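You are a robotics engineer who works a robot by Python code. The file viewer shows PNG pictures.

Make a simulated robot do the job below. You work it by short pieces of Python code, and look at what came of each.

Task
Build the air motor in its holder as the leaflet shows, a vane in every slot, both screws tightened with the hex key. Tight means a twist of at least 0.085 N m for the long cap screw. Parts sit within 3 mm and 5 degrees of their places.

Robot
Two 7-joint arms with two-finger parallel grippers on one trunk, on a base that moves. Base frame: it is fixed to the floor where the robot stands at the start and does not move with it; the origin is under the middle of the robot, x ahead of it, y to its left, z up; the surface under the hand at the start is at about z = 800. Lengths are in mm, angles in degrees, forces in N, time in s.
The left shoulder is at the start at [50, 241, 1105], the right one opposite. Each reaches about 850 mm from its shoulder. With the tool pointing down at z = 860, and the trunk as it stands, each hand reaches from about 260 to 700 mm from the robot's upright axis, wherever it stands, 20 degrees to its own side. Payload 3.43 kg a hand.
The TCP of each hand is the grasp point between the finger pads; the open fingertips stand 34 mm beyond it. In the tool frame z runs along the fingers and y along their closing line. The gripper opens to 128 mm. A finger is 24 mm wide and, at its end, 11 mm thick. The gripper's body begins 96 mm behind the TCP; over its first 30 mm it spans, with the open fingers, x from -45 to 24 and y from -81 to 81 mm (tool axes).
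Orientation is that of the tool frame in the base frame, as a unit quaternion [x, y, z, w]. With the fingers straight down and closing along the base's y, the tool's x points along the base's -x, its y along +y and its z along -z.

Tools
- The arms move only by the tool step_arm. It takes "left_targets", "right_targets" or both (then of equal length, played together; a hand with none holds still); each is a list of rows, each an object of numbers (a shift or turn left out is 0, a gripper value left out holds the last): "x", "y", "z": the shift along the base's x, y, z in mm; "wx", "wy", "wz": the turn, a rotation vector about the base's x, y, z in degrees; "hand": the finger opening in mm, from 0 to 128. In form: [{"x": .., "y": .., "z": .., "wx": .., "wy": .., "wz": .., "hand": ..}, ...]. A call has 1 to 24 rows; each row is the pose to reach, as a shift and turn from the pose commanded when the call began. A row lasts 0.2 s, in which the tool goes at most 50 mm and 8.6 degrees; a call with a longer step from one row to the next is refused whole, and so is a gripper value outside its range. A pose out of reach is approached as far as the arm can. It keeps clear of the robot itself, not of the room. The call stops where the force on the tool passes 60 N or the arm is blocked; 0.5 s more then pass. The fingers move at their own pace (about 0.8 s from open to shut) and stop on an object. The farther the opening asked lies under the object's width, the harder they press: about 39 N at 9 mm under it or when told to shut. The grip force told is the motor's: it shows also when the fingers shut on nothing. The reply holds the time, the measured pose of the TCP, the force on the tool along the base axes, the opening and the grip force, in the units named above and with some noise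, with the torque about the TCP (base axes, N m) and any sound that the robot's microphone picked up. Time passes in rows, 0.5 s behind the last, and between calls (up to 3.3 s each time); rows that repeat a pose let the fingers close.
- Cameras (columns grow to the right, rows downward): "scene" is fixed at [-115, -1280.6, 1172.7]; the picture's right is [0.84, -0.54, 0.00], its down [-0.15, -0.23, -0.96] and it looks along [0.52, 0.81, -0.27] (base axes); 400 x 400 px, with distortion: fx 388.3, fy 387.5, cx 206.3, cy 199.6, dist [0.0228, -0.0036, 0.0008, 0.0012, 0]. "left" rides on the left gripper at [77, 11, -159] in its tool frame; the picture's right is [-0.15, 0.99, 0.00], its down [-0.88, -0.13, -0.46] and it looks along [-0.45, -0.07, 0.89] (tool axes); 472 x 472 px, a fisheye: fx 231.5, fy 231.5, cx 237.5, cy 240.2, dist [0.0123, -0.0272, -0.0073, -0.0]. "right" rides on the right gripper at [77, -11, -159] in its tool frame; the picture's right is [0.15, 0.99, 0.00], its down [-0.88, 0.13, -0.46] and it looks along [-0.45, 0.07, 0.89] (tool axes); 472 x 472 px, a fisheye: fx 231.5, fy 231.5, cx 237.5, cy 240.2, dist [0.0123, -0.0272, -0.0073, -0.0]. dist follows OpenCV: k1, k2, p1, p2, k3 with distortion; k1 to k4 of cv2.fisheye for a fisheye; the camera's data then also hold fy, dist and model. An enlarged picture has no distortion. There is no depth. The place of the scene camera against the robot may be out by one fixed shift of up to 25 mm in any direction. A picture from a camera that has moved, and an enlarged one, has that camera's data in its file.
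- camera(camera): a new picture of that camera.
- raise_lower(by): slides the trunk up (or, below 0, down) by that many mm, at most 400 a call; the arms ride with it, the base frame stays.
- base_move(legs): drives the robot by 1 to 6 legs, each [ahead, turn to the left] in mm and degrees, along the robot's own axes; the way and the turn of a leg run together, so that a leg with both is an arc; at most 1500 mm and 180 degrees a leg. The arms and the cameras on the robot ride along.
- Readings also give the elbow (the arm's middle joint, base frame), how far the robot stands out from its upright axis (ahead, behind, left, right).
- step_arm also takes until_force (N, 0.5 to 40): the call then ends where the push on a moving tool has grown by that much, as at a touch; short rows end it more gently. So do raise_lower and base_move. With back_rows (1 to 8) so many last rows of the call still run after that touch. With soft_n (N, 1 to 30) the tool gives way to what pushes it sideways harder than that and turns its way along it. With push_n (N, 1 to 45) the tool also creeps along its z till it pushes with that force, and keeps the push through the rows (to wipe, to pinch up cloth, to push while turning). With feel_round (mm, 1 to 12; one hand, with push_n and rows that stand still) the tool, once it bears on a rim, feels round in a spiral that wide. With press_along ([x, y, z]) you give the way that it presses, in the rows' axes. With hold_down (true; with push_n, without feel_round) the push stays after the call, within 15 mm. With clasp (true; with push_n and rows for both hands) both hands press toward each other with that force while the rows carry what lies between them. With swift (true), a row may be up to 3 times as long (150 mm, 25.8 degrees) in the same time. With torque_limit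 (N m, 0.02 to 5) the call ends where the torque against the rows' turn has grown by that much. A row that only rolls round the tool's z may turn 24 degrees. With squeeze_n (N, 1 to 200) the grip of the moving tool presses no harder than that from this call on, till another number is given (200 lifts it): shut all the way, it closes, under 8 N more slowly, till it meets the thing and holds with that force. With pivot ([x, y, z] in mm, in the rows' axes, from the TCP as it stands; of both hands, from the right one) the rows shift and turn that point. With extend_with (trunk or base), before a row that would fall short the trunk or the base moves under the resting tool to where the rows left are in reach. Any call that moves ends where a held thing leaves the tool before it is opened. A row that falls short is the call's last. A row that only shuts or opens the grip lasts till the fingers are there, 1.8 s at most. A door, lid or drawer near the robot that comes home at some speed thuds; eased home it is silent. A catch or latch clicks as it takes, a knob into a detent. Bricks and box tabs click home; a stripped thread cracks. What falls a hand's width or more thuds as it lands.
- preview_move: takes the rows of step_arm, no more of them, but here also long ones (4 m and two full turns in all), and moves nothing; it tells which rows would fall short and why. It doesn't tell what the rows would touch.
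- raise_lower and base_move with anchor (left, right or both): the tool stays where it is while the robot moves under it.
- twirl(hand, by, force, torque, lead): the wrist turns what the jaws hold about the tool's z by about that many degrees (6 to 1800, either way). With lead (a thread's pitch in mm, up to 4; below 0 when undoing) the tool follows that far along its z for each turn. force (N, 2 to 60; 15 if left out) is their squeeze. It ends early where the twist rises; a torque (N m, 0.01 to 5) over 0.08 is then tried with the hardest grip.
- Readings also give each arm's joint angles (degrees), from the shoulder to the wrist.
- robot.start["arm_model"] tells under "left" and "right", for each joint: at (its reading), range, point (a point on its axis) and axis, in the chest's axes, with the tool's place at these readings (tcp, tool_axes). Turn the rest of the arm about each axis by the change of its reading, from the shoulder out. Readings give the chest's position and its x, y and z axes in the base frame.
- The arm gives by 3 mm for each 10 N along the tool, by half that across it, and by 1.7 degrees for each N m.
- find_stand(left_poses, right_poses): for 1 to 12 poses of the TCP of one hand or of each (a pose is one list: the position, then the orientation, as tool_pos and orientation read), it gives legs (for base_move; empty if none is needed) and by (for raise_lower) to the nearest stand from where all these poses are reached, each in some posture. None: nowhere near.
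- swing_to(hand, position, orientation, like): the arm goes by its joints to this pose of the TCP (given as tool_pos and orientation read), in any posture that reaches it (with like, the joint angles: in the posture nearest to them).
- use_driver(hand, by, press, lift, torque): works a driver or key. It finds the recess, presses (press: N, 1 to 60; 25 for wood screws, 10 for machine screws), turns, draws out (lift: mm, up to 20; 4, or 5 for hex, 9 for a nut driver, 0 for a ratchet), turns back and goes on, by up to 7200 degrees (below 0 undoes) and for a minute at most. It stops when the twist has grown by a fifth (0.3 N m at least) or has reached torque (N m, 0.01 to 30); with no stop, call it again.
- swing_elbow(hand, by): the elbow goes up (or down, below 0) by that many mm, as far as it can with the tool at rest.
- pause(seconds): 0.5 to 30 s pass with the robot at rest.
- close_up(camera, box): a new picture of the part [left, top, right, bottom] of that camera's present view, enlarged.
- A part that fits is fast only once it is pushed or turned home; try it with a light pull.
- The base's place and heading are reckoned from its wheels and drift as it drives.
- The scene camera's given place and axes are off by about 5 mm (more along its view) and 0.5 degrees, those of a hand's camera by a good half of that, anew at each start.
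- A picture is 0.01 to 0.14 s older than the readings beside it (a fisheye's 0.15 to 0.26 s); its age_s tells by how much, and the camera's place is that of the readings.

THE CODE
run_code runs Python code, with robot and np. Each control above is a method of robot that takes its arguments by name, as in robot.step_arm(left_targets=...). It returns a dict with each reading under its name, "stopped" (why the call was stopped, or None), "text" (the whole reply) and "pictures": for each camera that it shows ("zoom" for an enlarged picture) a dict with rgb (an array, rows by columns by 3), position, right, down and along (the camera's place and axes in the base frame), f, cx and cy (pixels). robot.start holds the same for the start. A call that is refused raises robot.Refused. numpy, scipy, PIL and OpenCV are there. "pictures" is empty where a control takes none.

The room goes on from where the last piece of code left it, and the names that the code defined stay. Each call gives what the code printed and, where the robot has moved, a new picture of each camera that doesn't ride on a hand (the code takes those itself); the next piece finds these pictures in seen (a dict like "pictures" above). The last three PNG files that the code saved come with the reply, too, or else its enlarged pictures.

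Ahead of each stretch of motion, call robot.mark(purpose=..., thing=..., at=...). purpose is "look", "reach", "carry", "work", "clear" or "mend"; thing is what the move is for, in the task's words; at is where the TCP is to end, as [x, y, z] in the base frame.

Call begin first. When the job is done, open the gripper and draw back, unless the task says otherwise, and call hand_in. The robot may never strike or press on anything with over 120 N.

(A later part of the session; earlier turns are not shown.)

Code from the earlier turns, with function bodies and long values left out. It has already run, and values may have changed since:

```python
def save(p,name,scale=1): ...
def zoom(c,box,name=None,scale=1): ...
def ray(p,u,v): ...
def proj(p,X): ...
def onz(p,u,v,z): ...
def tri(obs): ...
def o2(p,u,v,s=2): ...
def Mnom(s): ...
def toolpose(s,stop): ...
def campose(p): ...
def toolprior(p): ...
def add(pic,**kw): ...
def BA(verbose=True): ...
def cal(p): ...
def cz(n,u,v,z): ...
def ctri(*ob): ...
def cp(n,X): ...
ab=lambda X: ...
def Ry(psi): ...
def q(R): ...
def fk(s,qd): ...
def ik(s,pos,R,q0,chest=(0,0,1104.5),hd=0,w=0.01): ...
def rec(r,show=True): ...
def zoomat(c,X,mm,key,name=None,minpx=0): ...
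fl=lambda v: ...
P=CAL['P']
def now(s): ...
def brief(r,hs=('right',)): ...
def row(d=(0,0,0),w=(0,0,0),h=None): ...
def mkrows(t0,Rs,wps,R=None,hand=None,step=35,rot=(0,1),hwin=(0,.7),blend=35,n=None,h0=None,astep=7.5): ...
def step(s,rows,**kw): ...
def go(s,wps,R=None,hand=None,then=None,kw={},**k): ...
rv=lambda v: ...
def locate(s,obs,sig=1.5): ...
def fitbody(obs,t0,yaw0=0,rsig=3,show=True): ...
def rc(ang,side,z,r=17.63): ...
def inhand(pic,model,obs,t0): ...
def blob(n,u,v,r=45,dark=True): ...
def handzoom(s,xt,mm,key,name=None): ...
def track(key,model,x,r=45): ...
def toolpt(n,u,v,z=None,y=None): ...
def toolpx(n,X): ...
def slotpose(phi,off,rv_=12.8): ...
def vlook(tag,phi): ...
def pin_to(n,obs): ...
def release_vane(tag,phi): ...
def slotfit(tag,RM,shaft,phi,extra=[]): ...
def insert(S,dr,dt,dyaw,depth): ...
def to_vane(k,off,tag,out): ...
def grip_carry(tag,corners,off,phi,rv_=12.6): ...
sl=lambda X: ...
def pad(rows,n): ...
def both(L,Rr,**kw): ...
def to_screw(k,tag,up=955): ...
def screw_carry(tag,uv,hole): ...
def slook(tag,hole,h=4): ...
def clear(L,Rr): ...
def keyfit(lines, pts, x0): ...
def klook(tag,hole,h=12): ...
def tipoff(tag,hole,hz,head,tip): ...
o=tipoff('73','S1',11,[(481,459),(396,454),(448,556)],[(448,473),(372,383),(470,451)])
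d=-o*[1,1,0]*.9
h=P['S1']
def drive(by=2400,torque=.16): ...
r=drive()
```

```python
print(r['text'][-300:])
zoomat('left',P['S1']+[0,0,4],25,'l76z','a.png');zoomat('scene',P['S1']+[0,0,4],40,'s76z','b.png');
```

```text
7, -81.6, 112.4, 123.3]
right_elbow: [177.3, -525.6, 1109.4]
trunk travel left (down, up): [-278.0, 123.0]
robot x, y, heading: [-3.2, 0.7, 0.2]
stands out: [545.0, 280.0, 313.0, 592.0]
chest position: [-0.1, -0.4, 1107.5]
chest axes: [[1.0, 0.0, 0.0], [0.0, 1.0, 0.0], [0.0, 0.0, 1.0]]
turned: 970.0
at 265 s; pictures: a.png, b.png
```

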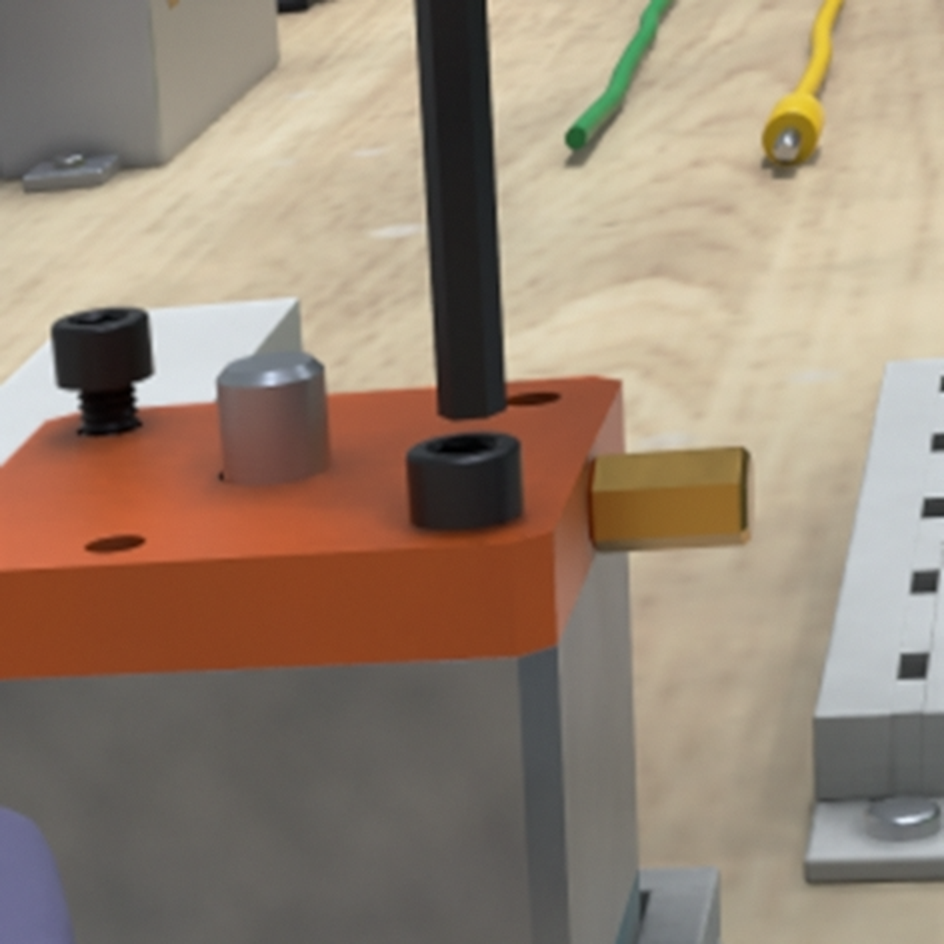

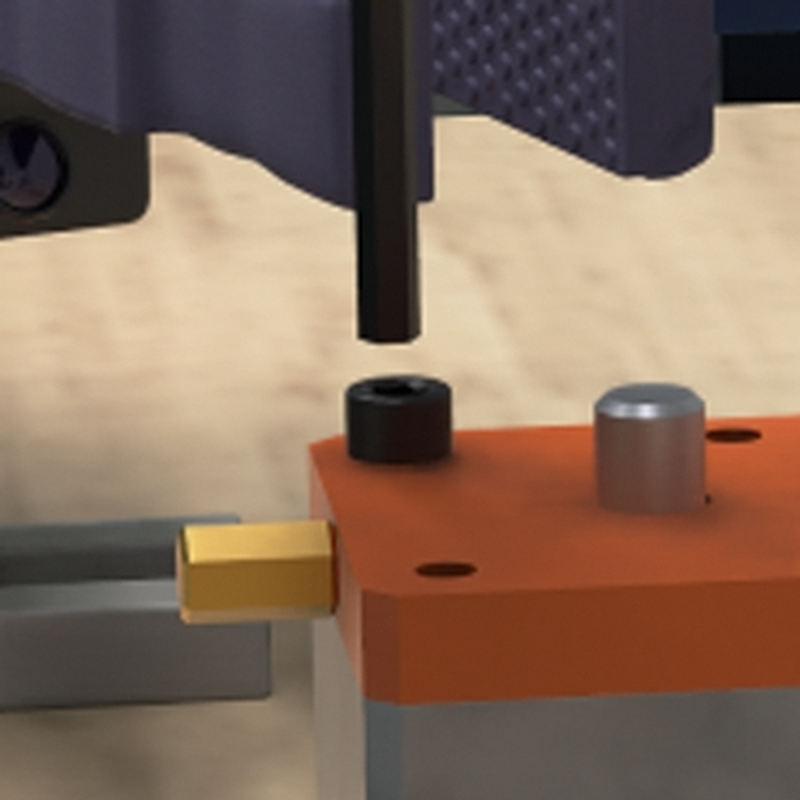

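```python
r=drive(by=720)
print(r['text'][-250:])
klook('77','S1')
```

```text
t 275.1 stopped: the twist has grown chest [-0.2, -0.3, 1107.1]
right [390.4, -344.7, 982.5] ypr [161.24  -0.04   0.23] F [-0.3, 0.0, -0.1] T [0.08, 0.1, 0.01] w 4.4 39.0 q [83.6, 69.0, -61.0, 112.2, -82.9, 112.0, 62.8]
   turned : 178.0
123.0]
robot x, y, heading: [-3.2, 0.7, 0.2]
stands out: [545.0, 280.0, 313.0, 593.0]
chest position: [-0.2, -0.3, 1107.1]
chest axes: [[1.0, -0.0001, 0.0002], [0.0001, 1.0, -0.0001], [-0.0002, 0.0001, 1.0]]
turned: 178.0
stopped: the twist has grown
at 275 s; pictures: scene, a.png, b.png, c.png
```

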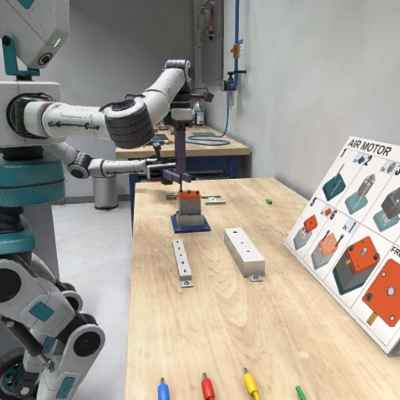

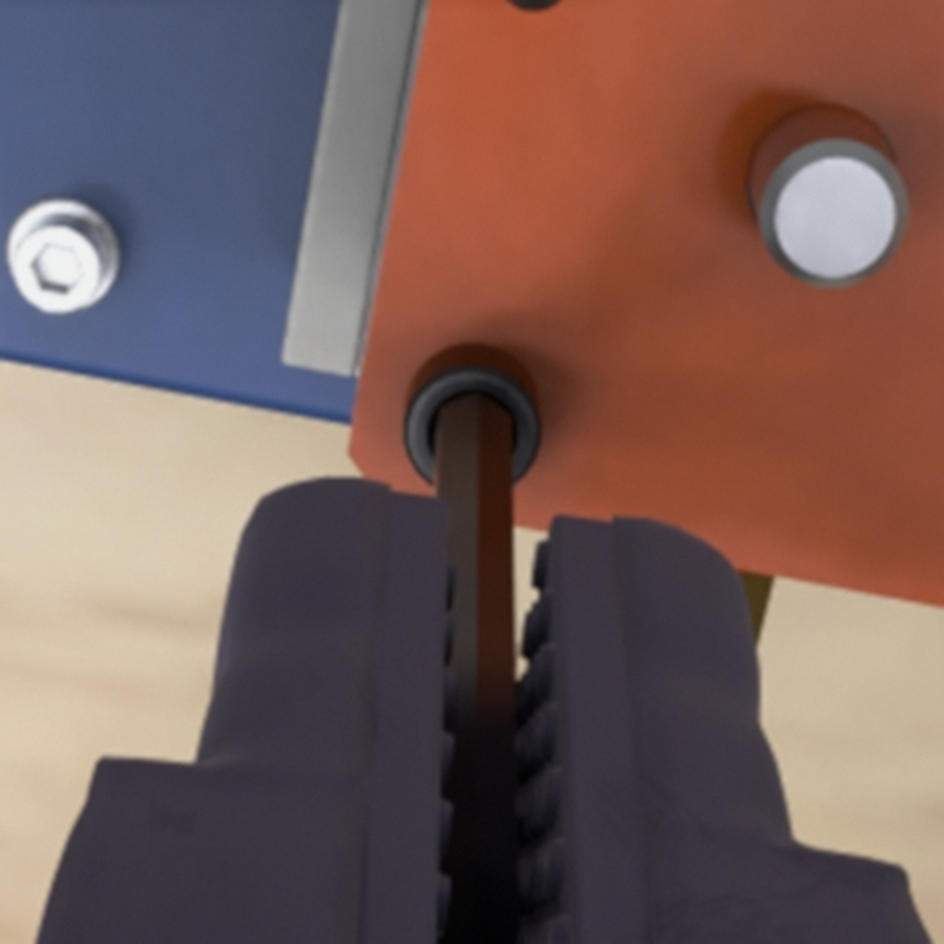

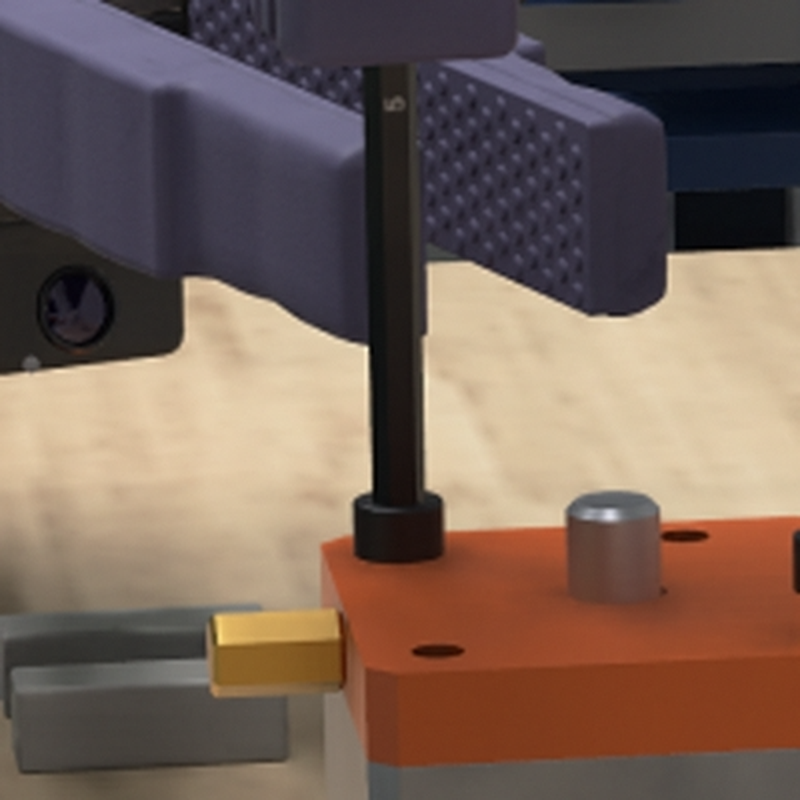

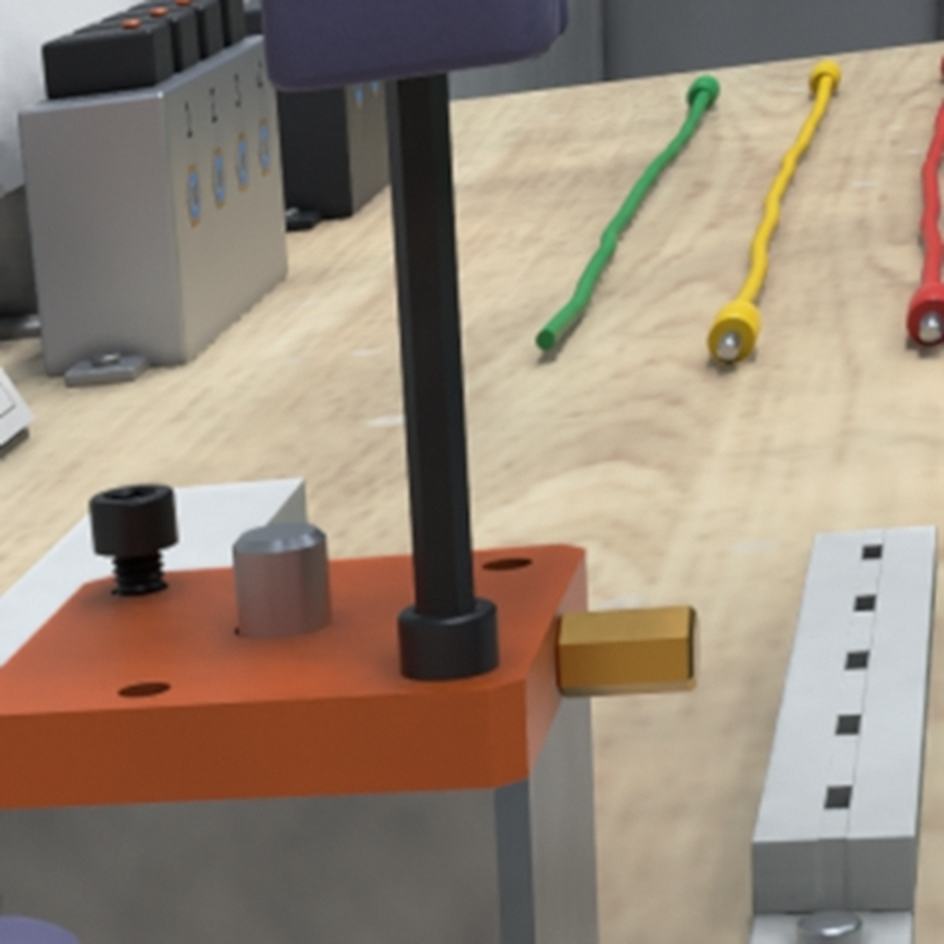

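```python
Rg,tg=now('right')
r=step('right',[row(w=Rg[:,2]*a) for a in np.arange(1,17)*1.0],torque_limit=0.15)
klook('78','S1')
```

```text
t 277.9 stopped: stopped in row 12 (right hand): the torque grew by the amount asked; the commanded pose is now the measured one chest [-0.1, -0.4, 1107.3]
right [390.5, -344.3, 982.5] ypr [151.15   0.08   0.14] F [-0.2, 0.2, -0.9] T [0.01, 0.02, 0.06] w 4.4 39.1 q [83.6, 68.9, -61.0, 112.3, -83.0, 112.0, 73.1]
   right joints allow a turn about the tool's z of : [100.0, -240.0]
   stopped in row 12 (right hand) : the torque grew by the amount asked; the commanded pose is now the measured one
at 278 s; pictures: scene, a.png, b.png, c.png
```

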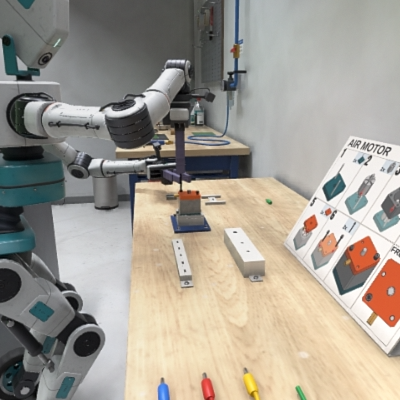

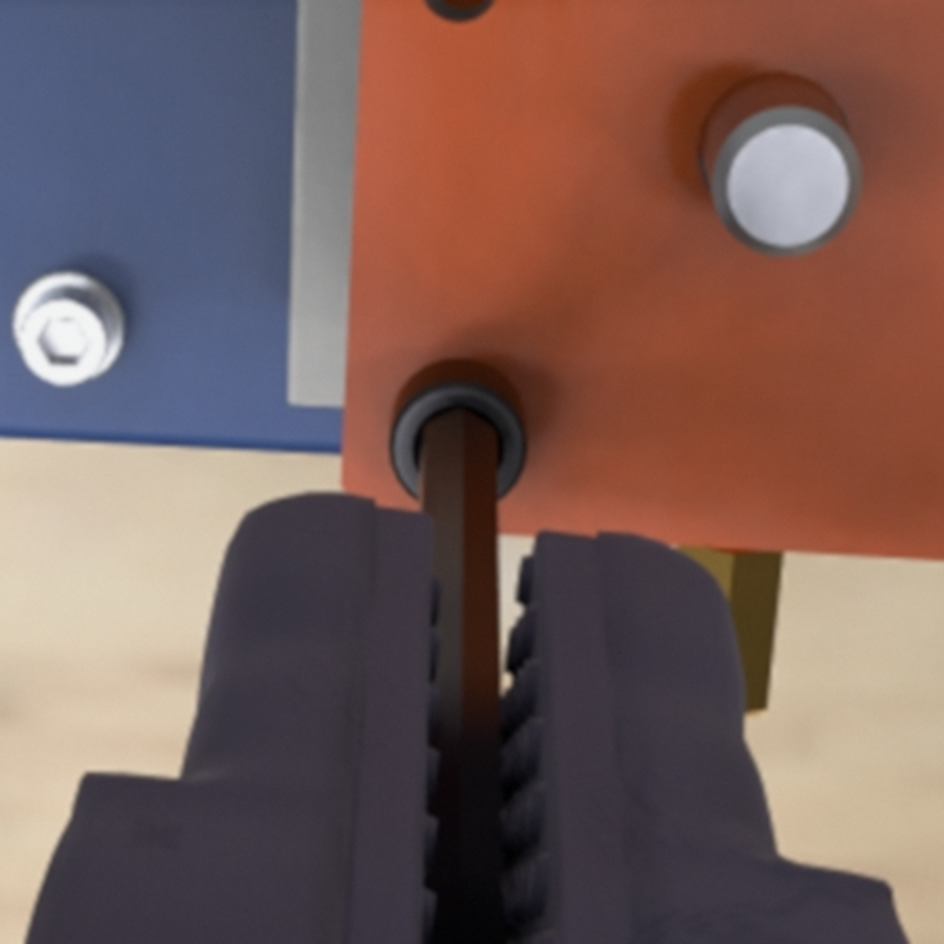

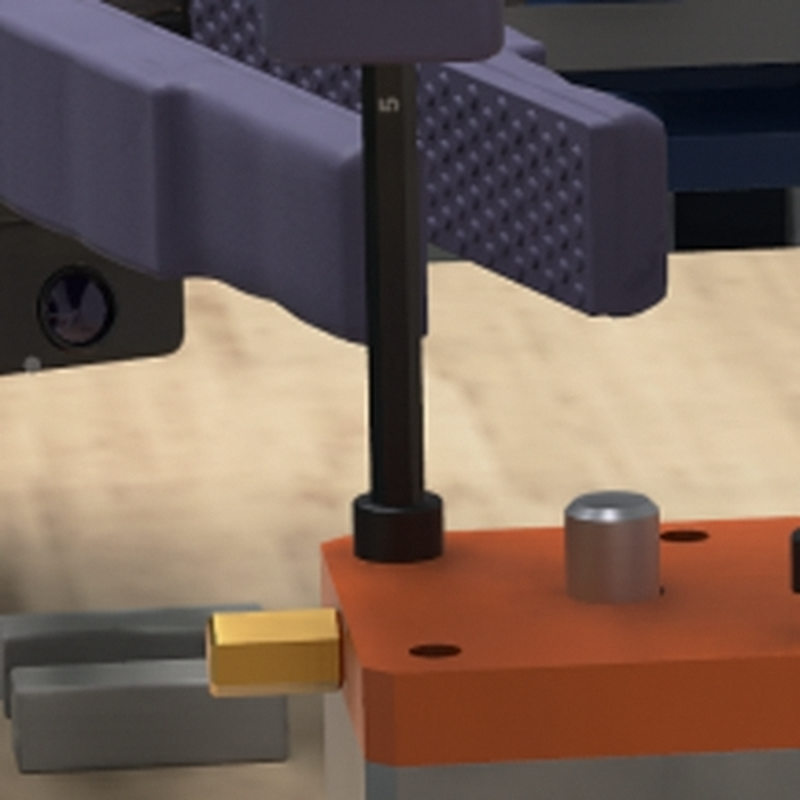

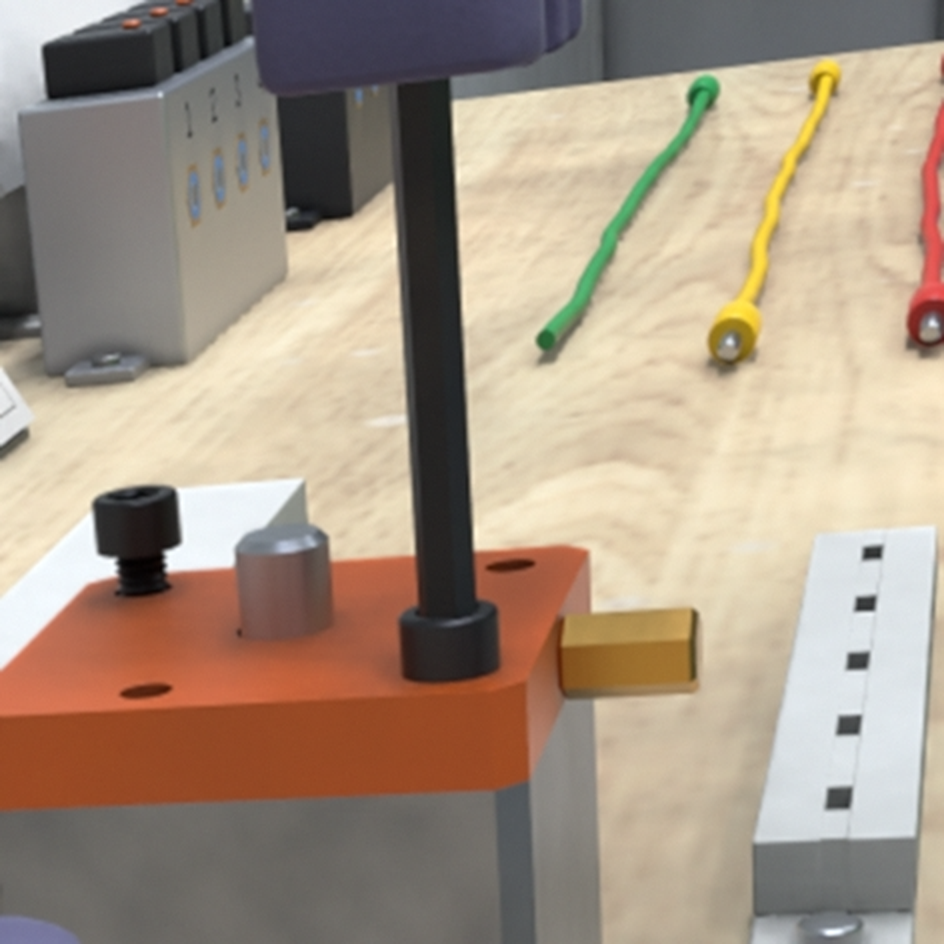

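```python
Rg,tg=now('right');h=P['S2'];R2=Ry(-173.4);tp=h-R2@[-.7,-.6,0]
robot.mark(purpose='carry',thing='hex key',at=fl([tp[0],tp[1],996]))
rows=[row([0,0,1],[0,0,2.5]),row([0,0,4],[0,0,3]),row([0,0,8],[0,0,3])]
rest=mkrows(tg+[0,0,8],rv([0,0,3])@Rg,[[tg[0],tg[1],1005],[tp[0],tp[1],1005],[tp[0],tp[1],998]],R2,step=14,blend=10,rot=(.05,.9))
for x in rest: x['z']+=8;x['wz']+=3
r=step('right',rows+rest)
klook('79','S2')
```

```text
t 280.6 stopped: None chest [-0.1, -0.5, 1107.6]
right [411.9, -401.3, 996.7] ypr [-173.58    0.22   -0.13] F [-0.1, -0.9, -0.8] T [-0.01, 0.02, 0.0] w 4.4 39.1 q [90.8, 71.2, -67.7, 101.6, -84.7, 112.8, 25.1]
   right joints allow a turn about the tool's z of : [140.0, -190.0]
at 281 s; pictures: scene, a.png, b.png, c.png
```

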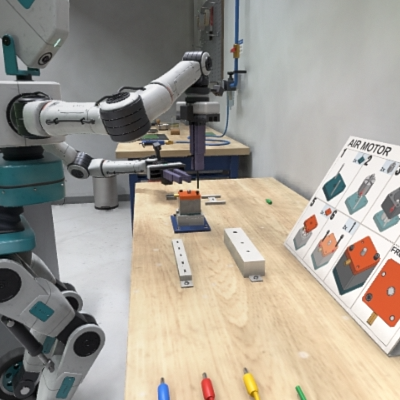

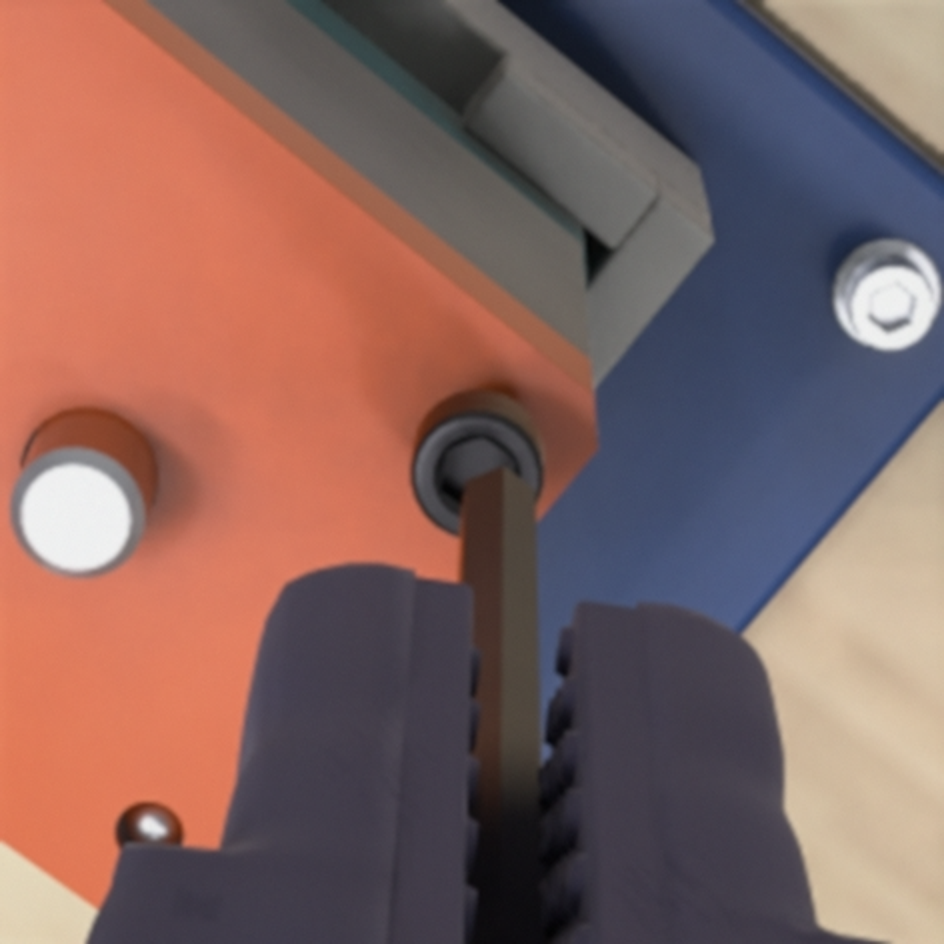

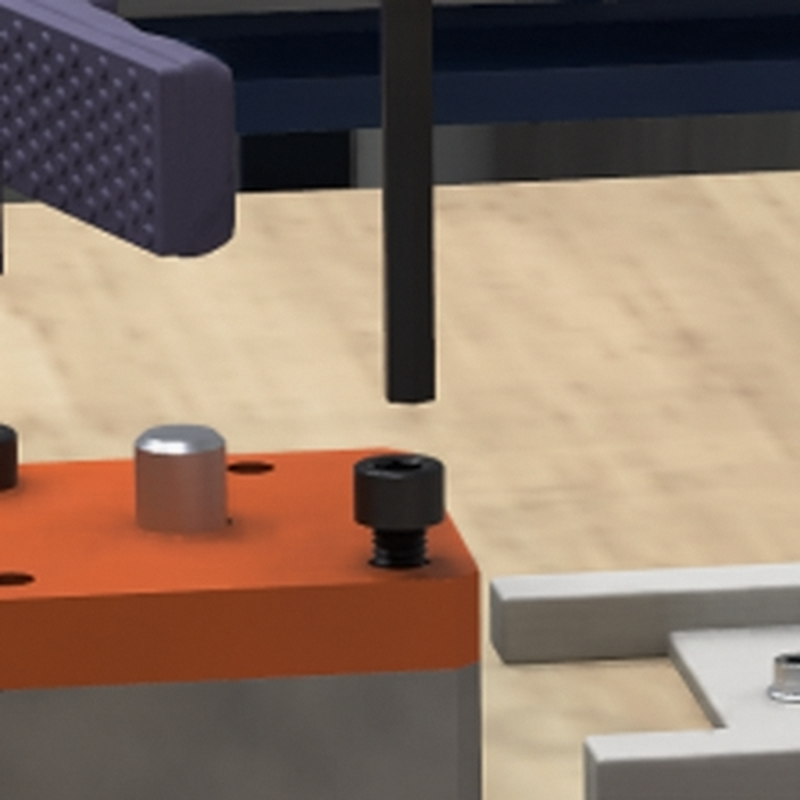

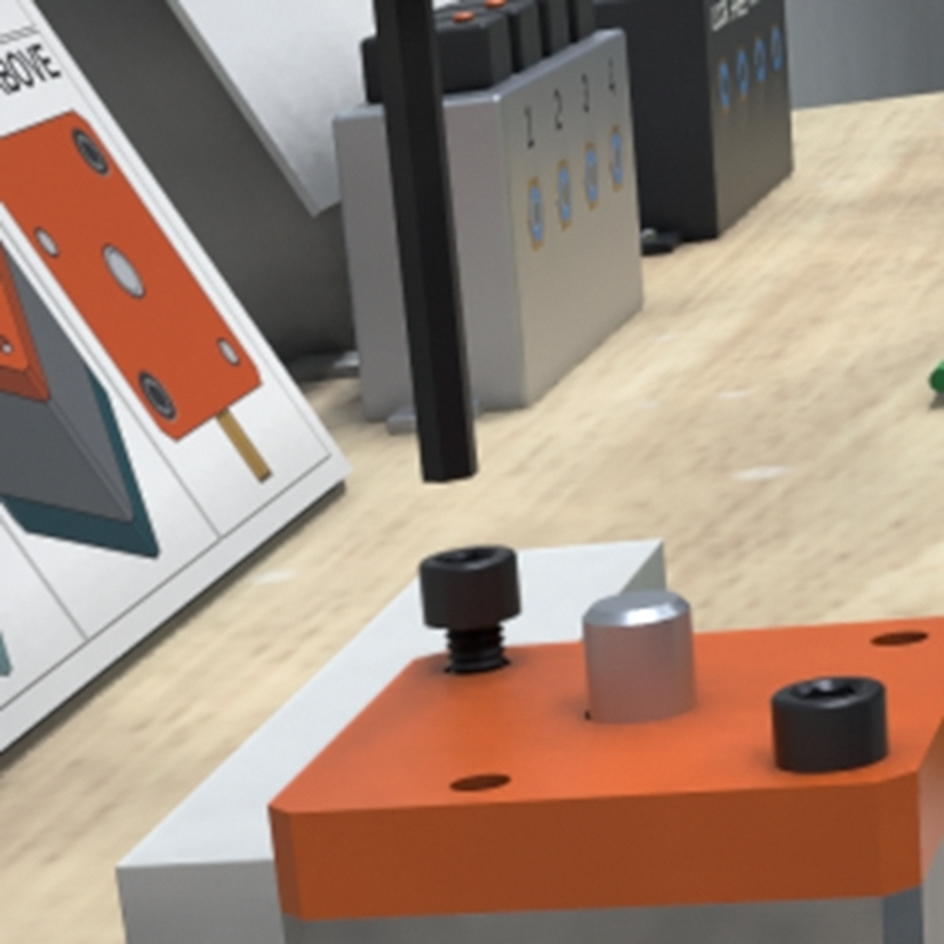

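```python
o=tipoff('79','S2',11,[(478,475),(399,465),(469,556)],[(500,505),(410,397),(450,475)])
d=-o*[1,1,0]
step('right',[row(d+[0,0,-2])])
h=P['S2'];robot.mark(purpose='work',thing='long cap screw',at=fl([h[0],h[1],982]))
r=drive()
klook('81','S2')
```

```text
r79 shift [-2.81 -9.57] rest [0. 0.]
s79 shift [1.36 3.24] rest [0. 0.]
l79 shift [ 3.25 -7.72] rest [0. 0.]
tip minus head (a,b,z) [ 1.21 -1.14  7.76] [0.12527525484813193, 0.09769537094181094, 0.20004609613960908]
t 281.2 stopped: None chest [-0.1, -0.4, 1107.6]
right [411.5, -400.4, 994.4] ypr [-173.58    0.22   -0.13] F [-0.4, 0.4, 0.2] T [0.01, -0.01, 0.0] w 4.4 39.2 q [90.5, 71.4, -67.8, 102.1, -84.8, 112.3, 25.5]
   right joints allow a turn about the tool's z of : [140.0, -190.0]
t 347.3 stopped: None chest [1.0, -0.3, 1109.3]
right [411.1, -399.6, 991.2] ypr [77.5   0.04  0.41] F [0.9, -0.4, -0.7] T [0.0, 0.04, 0.01] w 4.4 39.0 q [82.0, 70.6, -58.1, 102.4, -86.8, 114.3, 134.2]
   turned : 121.0
at 347 s; pictures: scene, a.png, b.png, c.png
```

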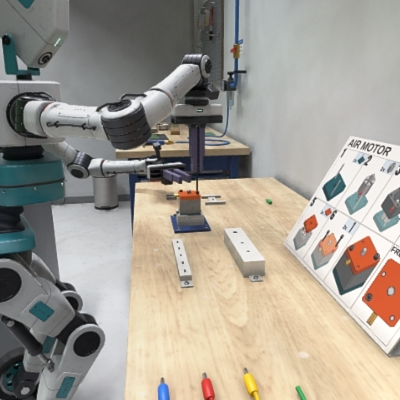

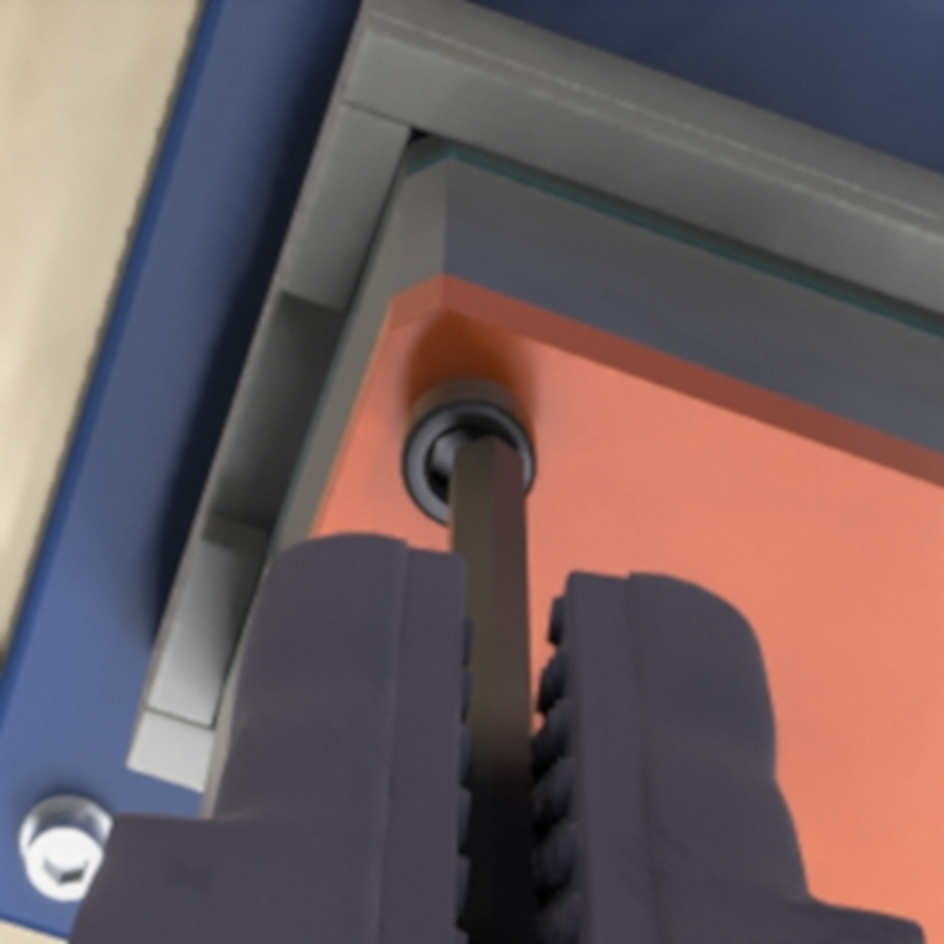

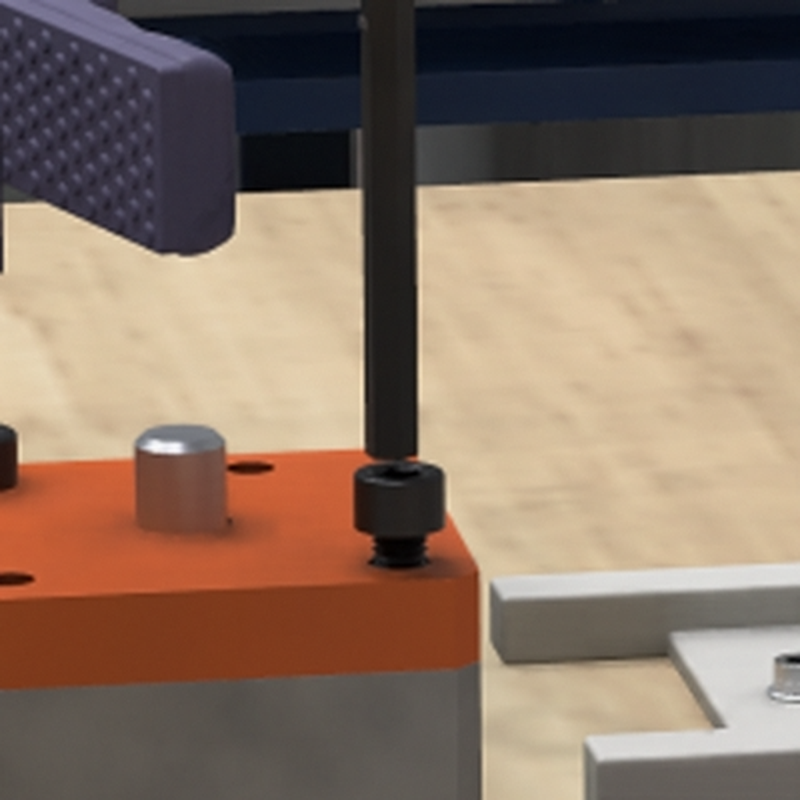

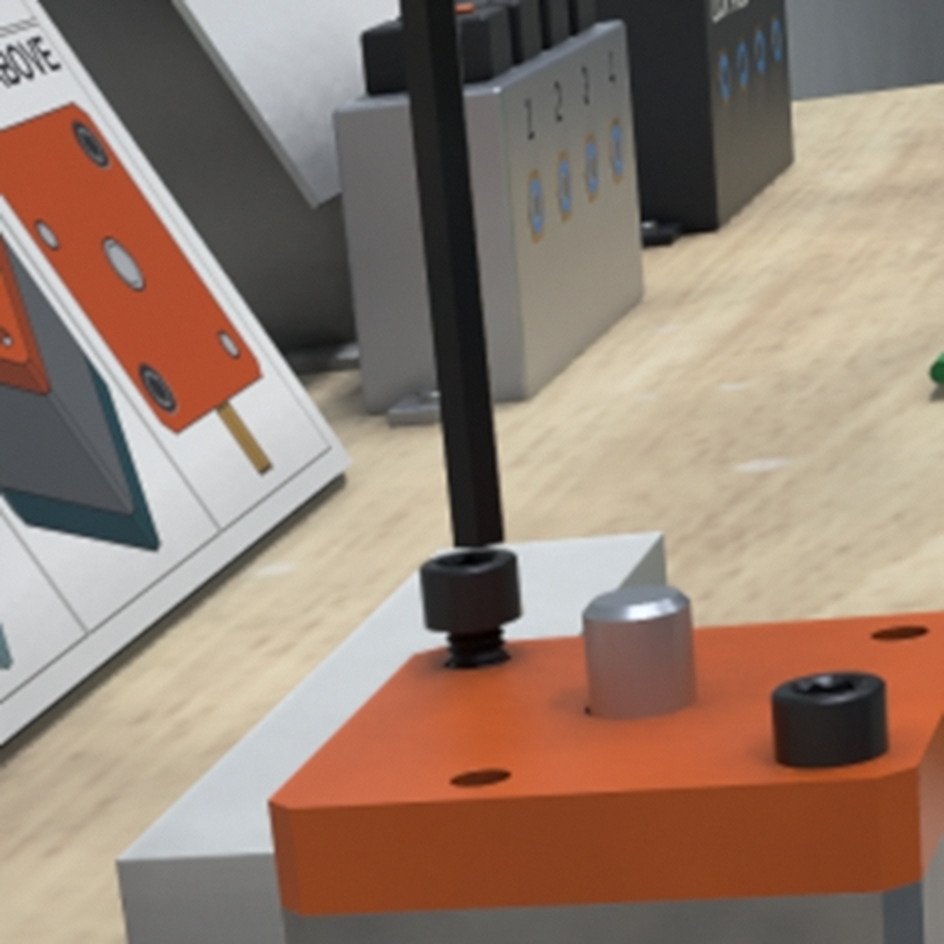

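```python
o=tipoff('81','S2',10.2,[(469,462),(399,472),(470,557)],[(489,471),(392,453),(478,539)])
step('right',[row(-o*[1,1,0]+[0,0,2.3])])
r=drive()
klook('83','S2')
```

```text
r81 shift [-10.74 -14.37] rest [0. 0.]
s81 shift [1.26 2.99] rest [0. 0.]
l81 shift [ 4.3  -9.05] rest [0. 0.]
tip minus head (a,b,z) [-1.03 -0.3   1.93] [0.37181487810350355, 0.3797482560997122, 0.30195303316258637]
t 347.8 stopped: None chest [1.0, -0.3, 1109.3]
right [412.9, -398.5, 993.4] ypr [77.5   0.04  0.41] F [0.2, 0.7, -0.9] T [0.01, -0.02, -0.03] w 4.4 38.9 q [82.3, 70.2, -58.0, 102.0, -86.9, 114.6, 134.2]
   right joints allow a turn about the tool's z of : [30.0, -300.0]
t 410.5 stopped: None chest [-0.2, 0.7, 1110.8]
right [411.6, -402.1, 993.2] ypr [72.18 -0.13  0.8 ] F [-0.2, 0.3, 0.7] T [-0.03, 0.01, 0.01] w 4.4 38.5 q [79.4, 70.3, -54.7, 102.4, -87.5, 114.9, 139.4]
   turned : 291.0
at 410 s; pictures: scene, a.png, b.png, c.png
```

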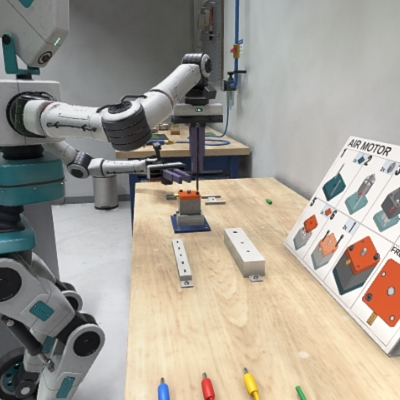

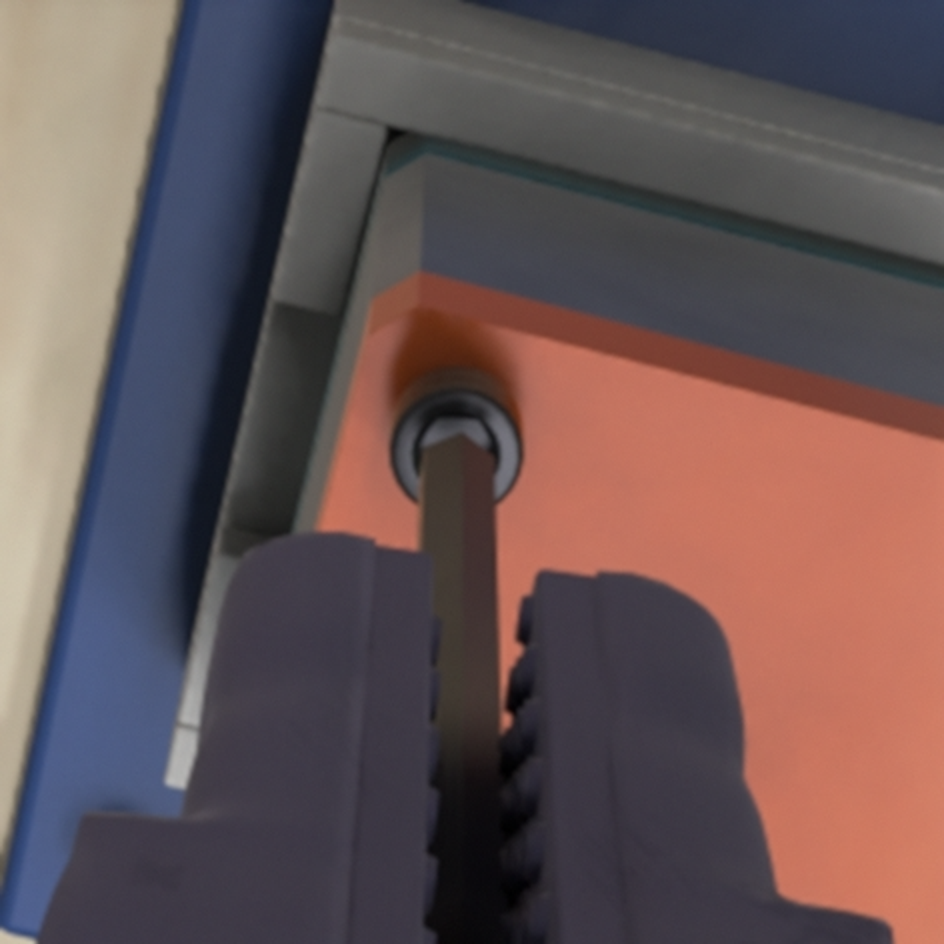

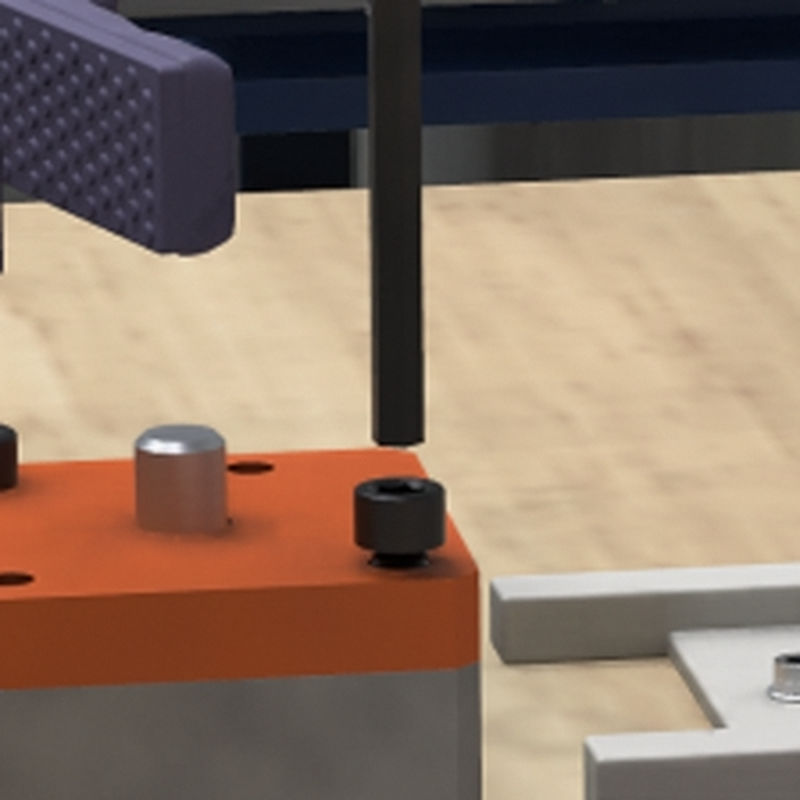

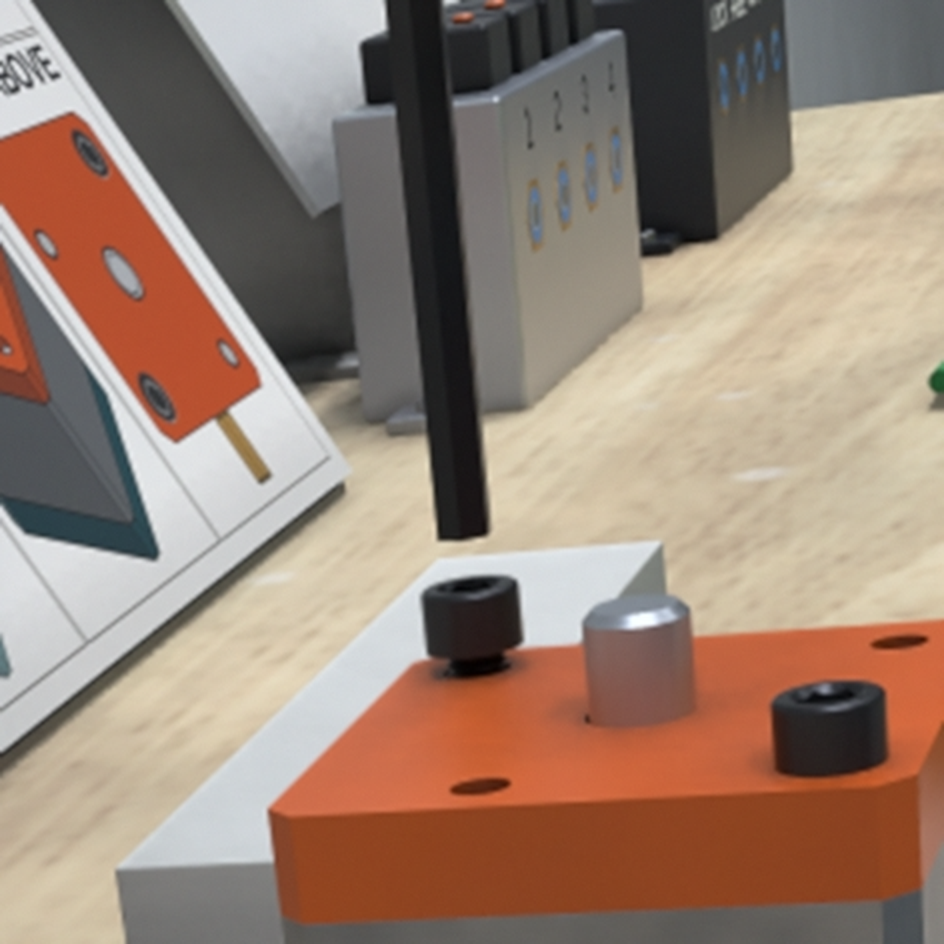

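```python
r=rec(robot.swing_elbow(hand='right',by=35),False);brief(r)
Rg,tg=now('right');w=np.degrees(np.cross(Rg[:,2],[0,0,-1]));print(w)
if np.linalg.norm(w)>.5: step('right',[row(w=w)],pivot=fl(Rg@[0,0,87.3]))
r=drive()
klook('86','S2')
```

```text
t 411.7 stopped: None chest [-0.9, -0.3, 1110.7]
right [411.4, -402.1, 992.9] ypr [72.18 -0.1   0.64] F [-0.3, -0.6, -0.2] T [0.03, 0.02, -0.05] w 4.4 38.5 q [96.8, 72.9, -76.6, 102.5, -82.9, 108.6, 138.9]
[-0.59  0.09  0.  ]
t 412.4 stopped: None chest [-1.0, -0.3, 1110.6]
right [412.0, -398.5, 992.7] ypr [72.18 -0.18 -0.44] F [0.4, 0.0, 0.5] T [-0.01, 0.01, 0.01] w 4.4 38.6 q [96.9, 72.6, -76.6, 103.2, -83.5, 109.0, 139.7]
   right joints allow a turn about the tool's z of : [30.0, -310.0]
t 459.2 stopped: the twist has grown chest [-0.7, -0.2, 1113.5]
right [412.1, -399.6, 981.2] ypr [104.79  -0.19   0.43] F [0.6, 0.3, -0.7] T [-0.03, 0.01, -0.01] w 4.4 39.2 q [77.6, 71.1, -55.6, 103.7, -88.3, 112.6, 106.9]
   turned : 930.0
at 459 s; pictures: scene, a.png, b.png, c.png
```

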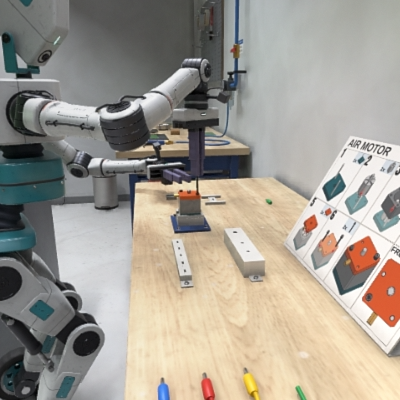

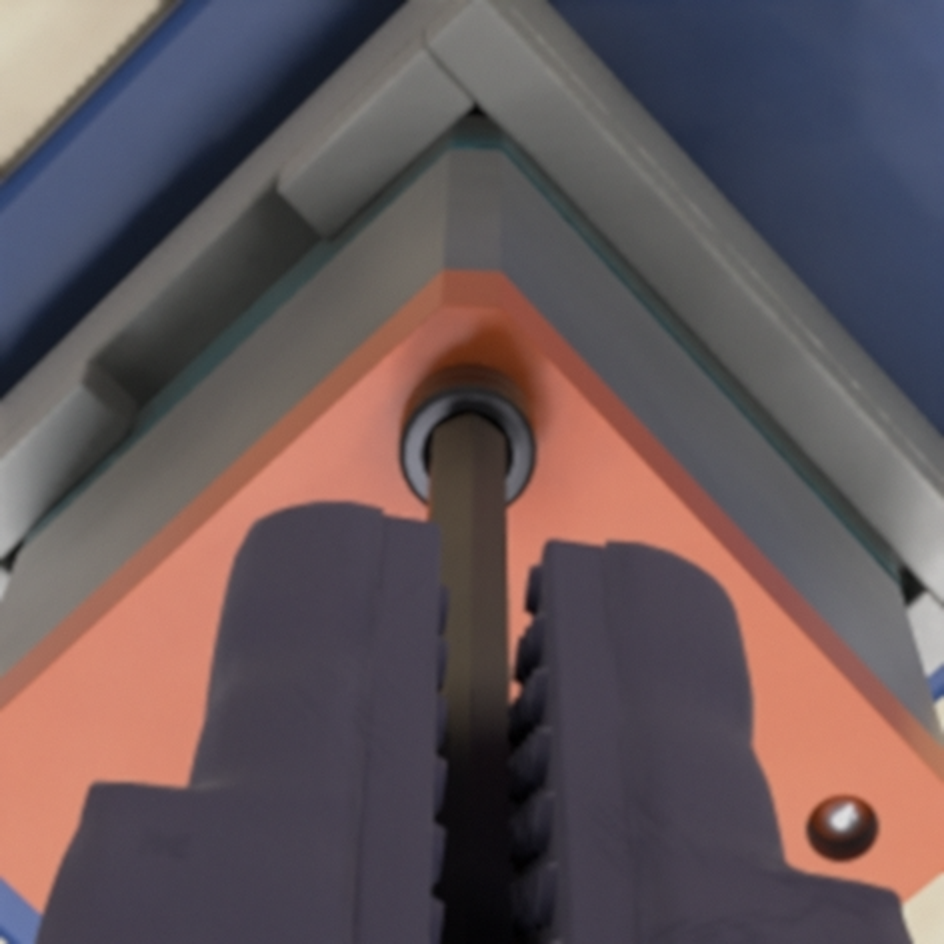

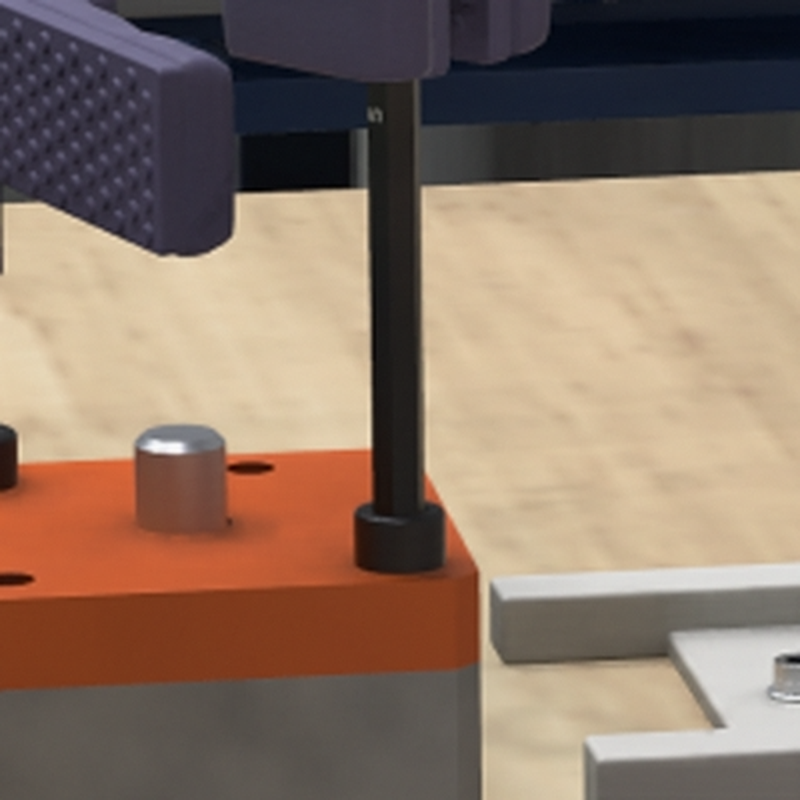

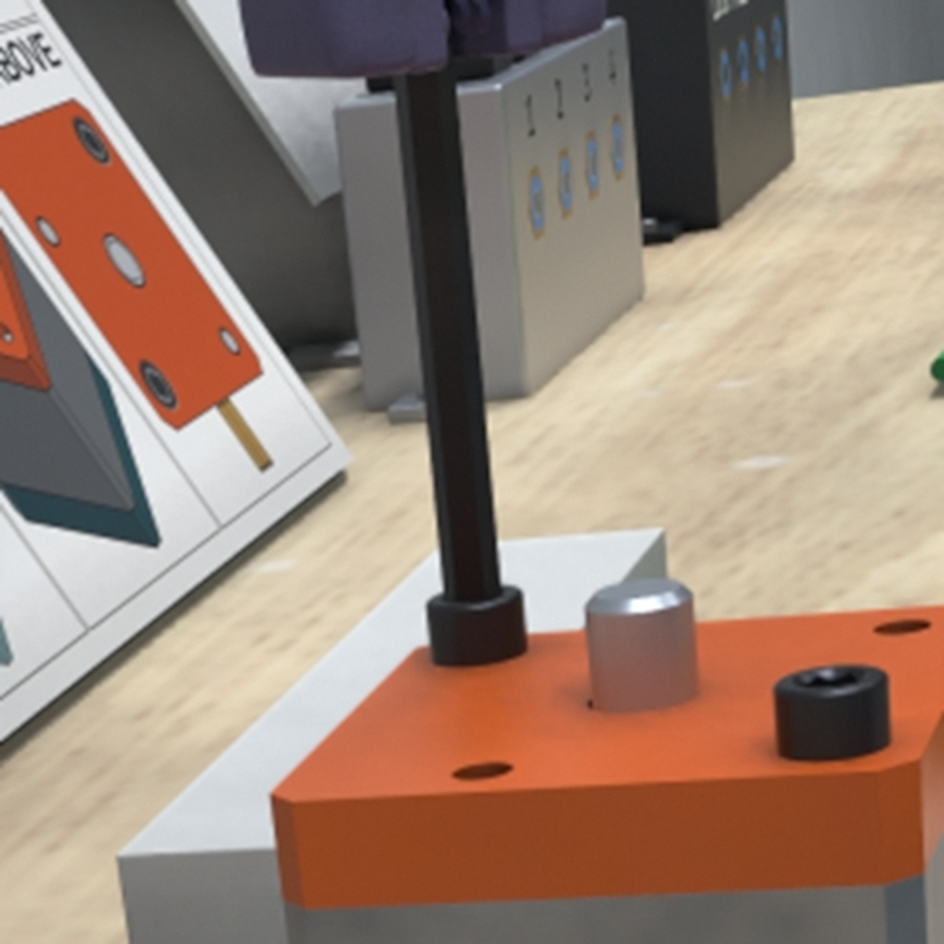

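```python
Rg,tg=now('right')
r=step('right',[row(w=Rg[:,2]*a) for a in np.arange(1,19)*1.0],torque_limit=0.15)
klook('87','S2')
```

```text
t 461.6 stopped: stopped in row 11 (right hand): the torque grew by the amount asked; the commanded pose is now the measured one chest [-0.6, -0.2, 1113.6]
right [412.6, -400.0, 981.3] ypr [95.84  0.03  0.65] F [0.1, -0.6, -0.5] T [0.03, 0.02, 0.07] w 4.4 39.4 q [77.5, 70.9, -55.4, 103.2, -88.2, 112.9, 115.8]
   right joints allow a turn about the tool's z of : [50.0, -280.0]
   stopped in row 11 (right hand) : the torque grew by the amount asked; the commanded pose is now the measured one
at 462 s; pictures: scene, a.png, b.png, c.png
```

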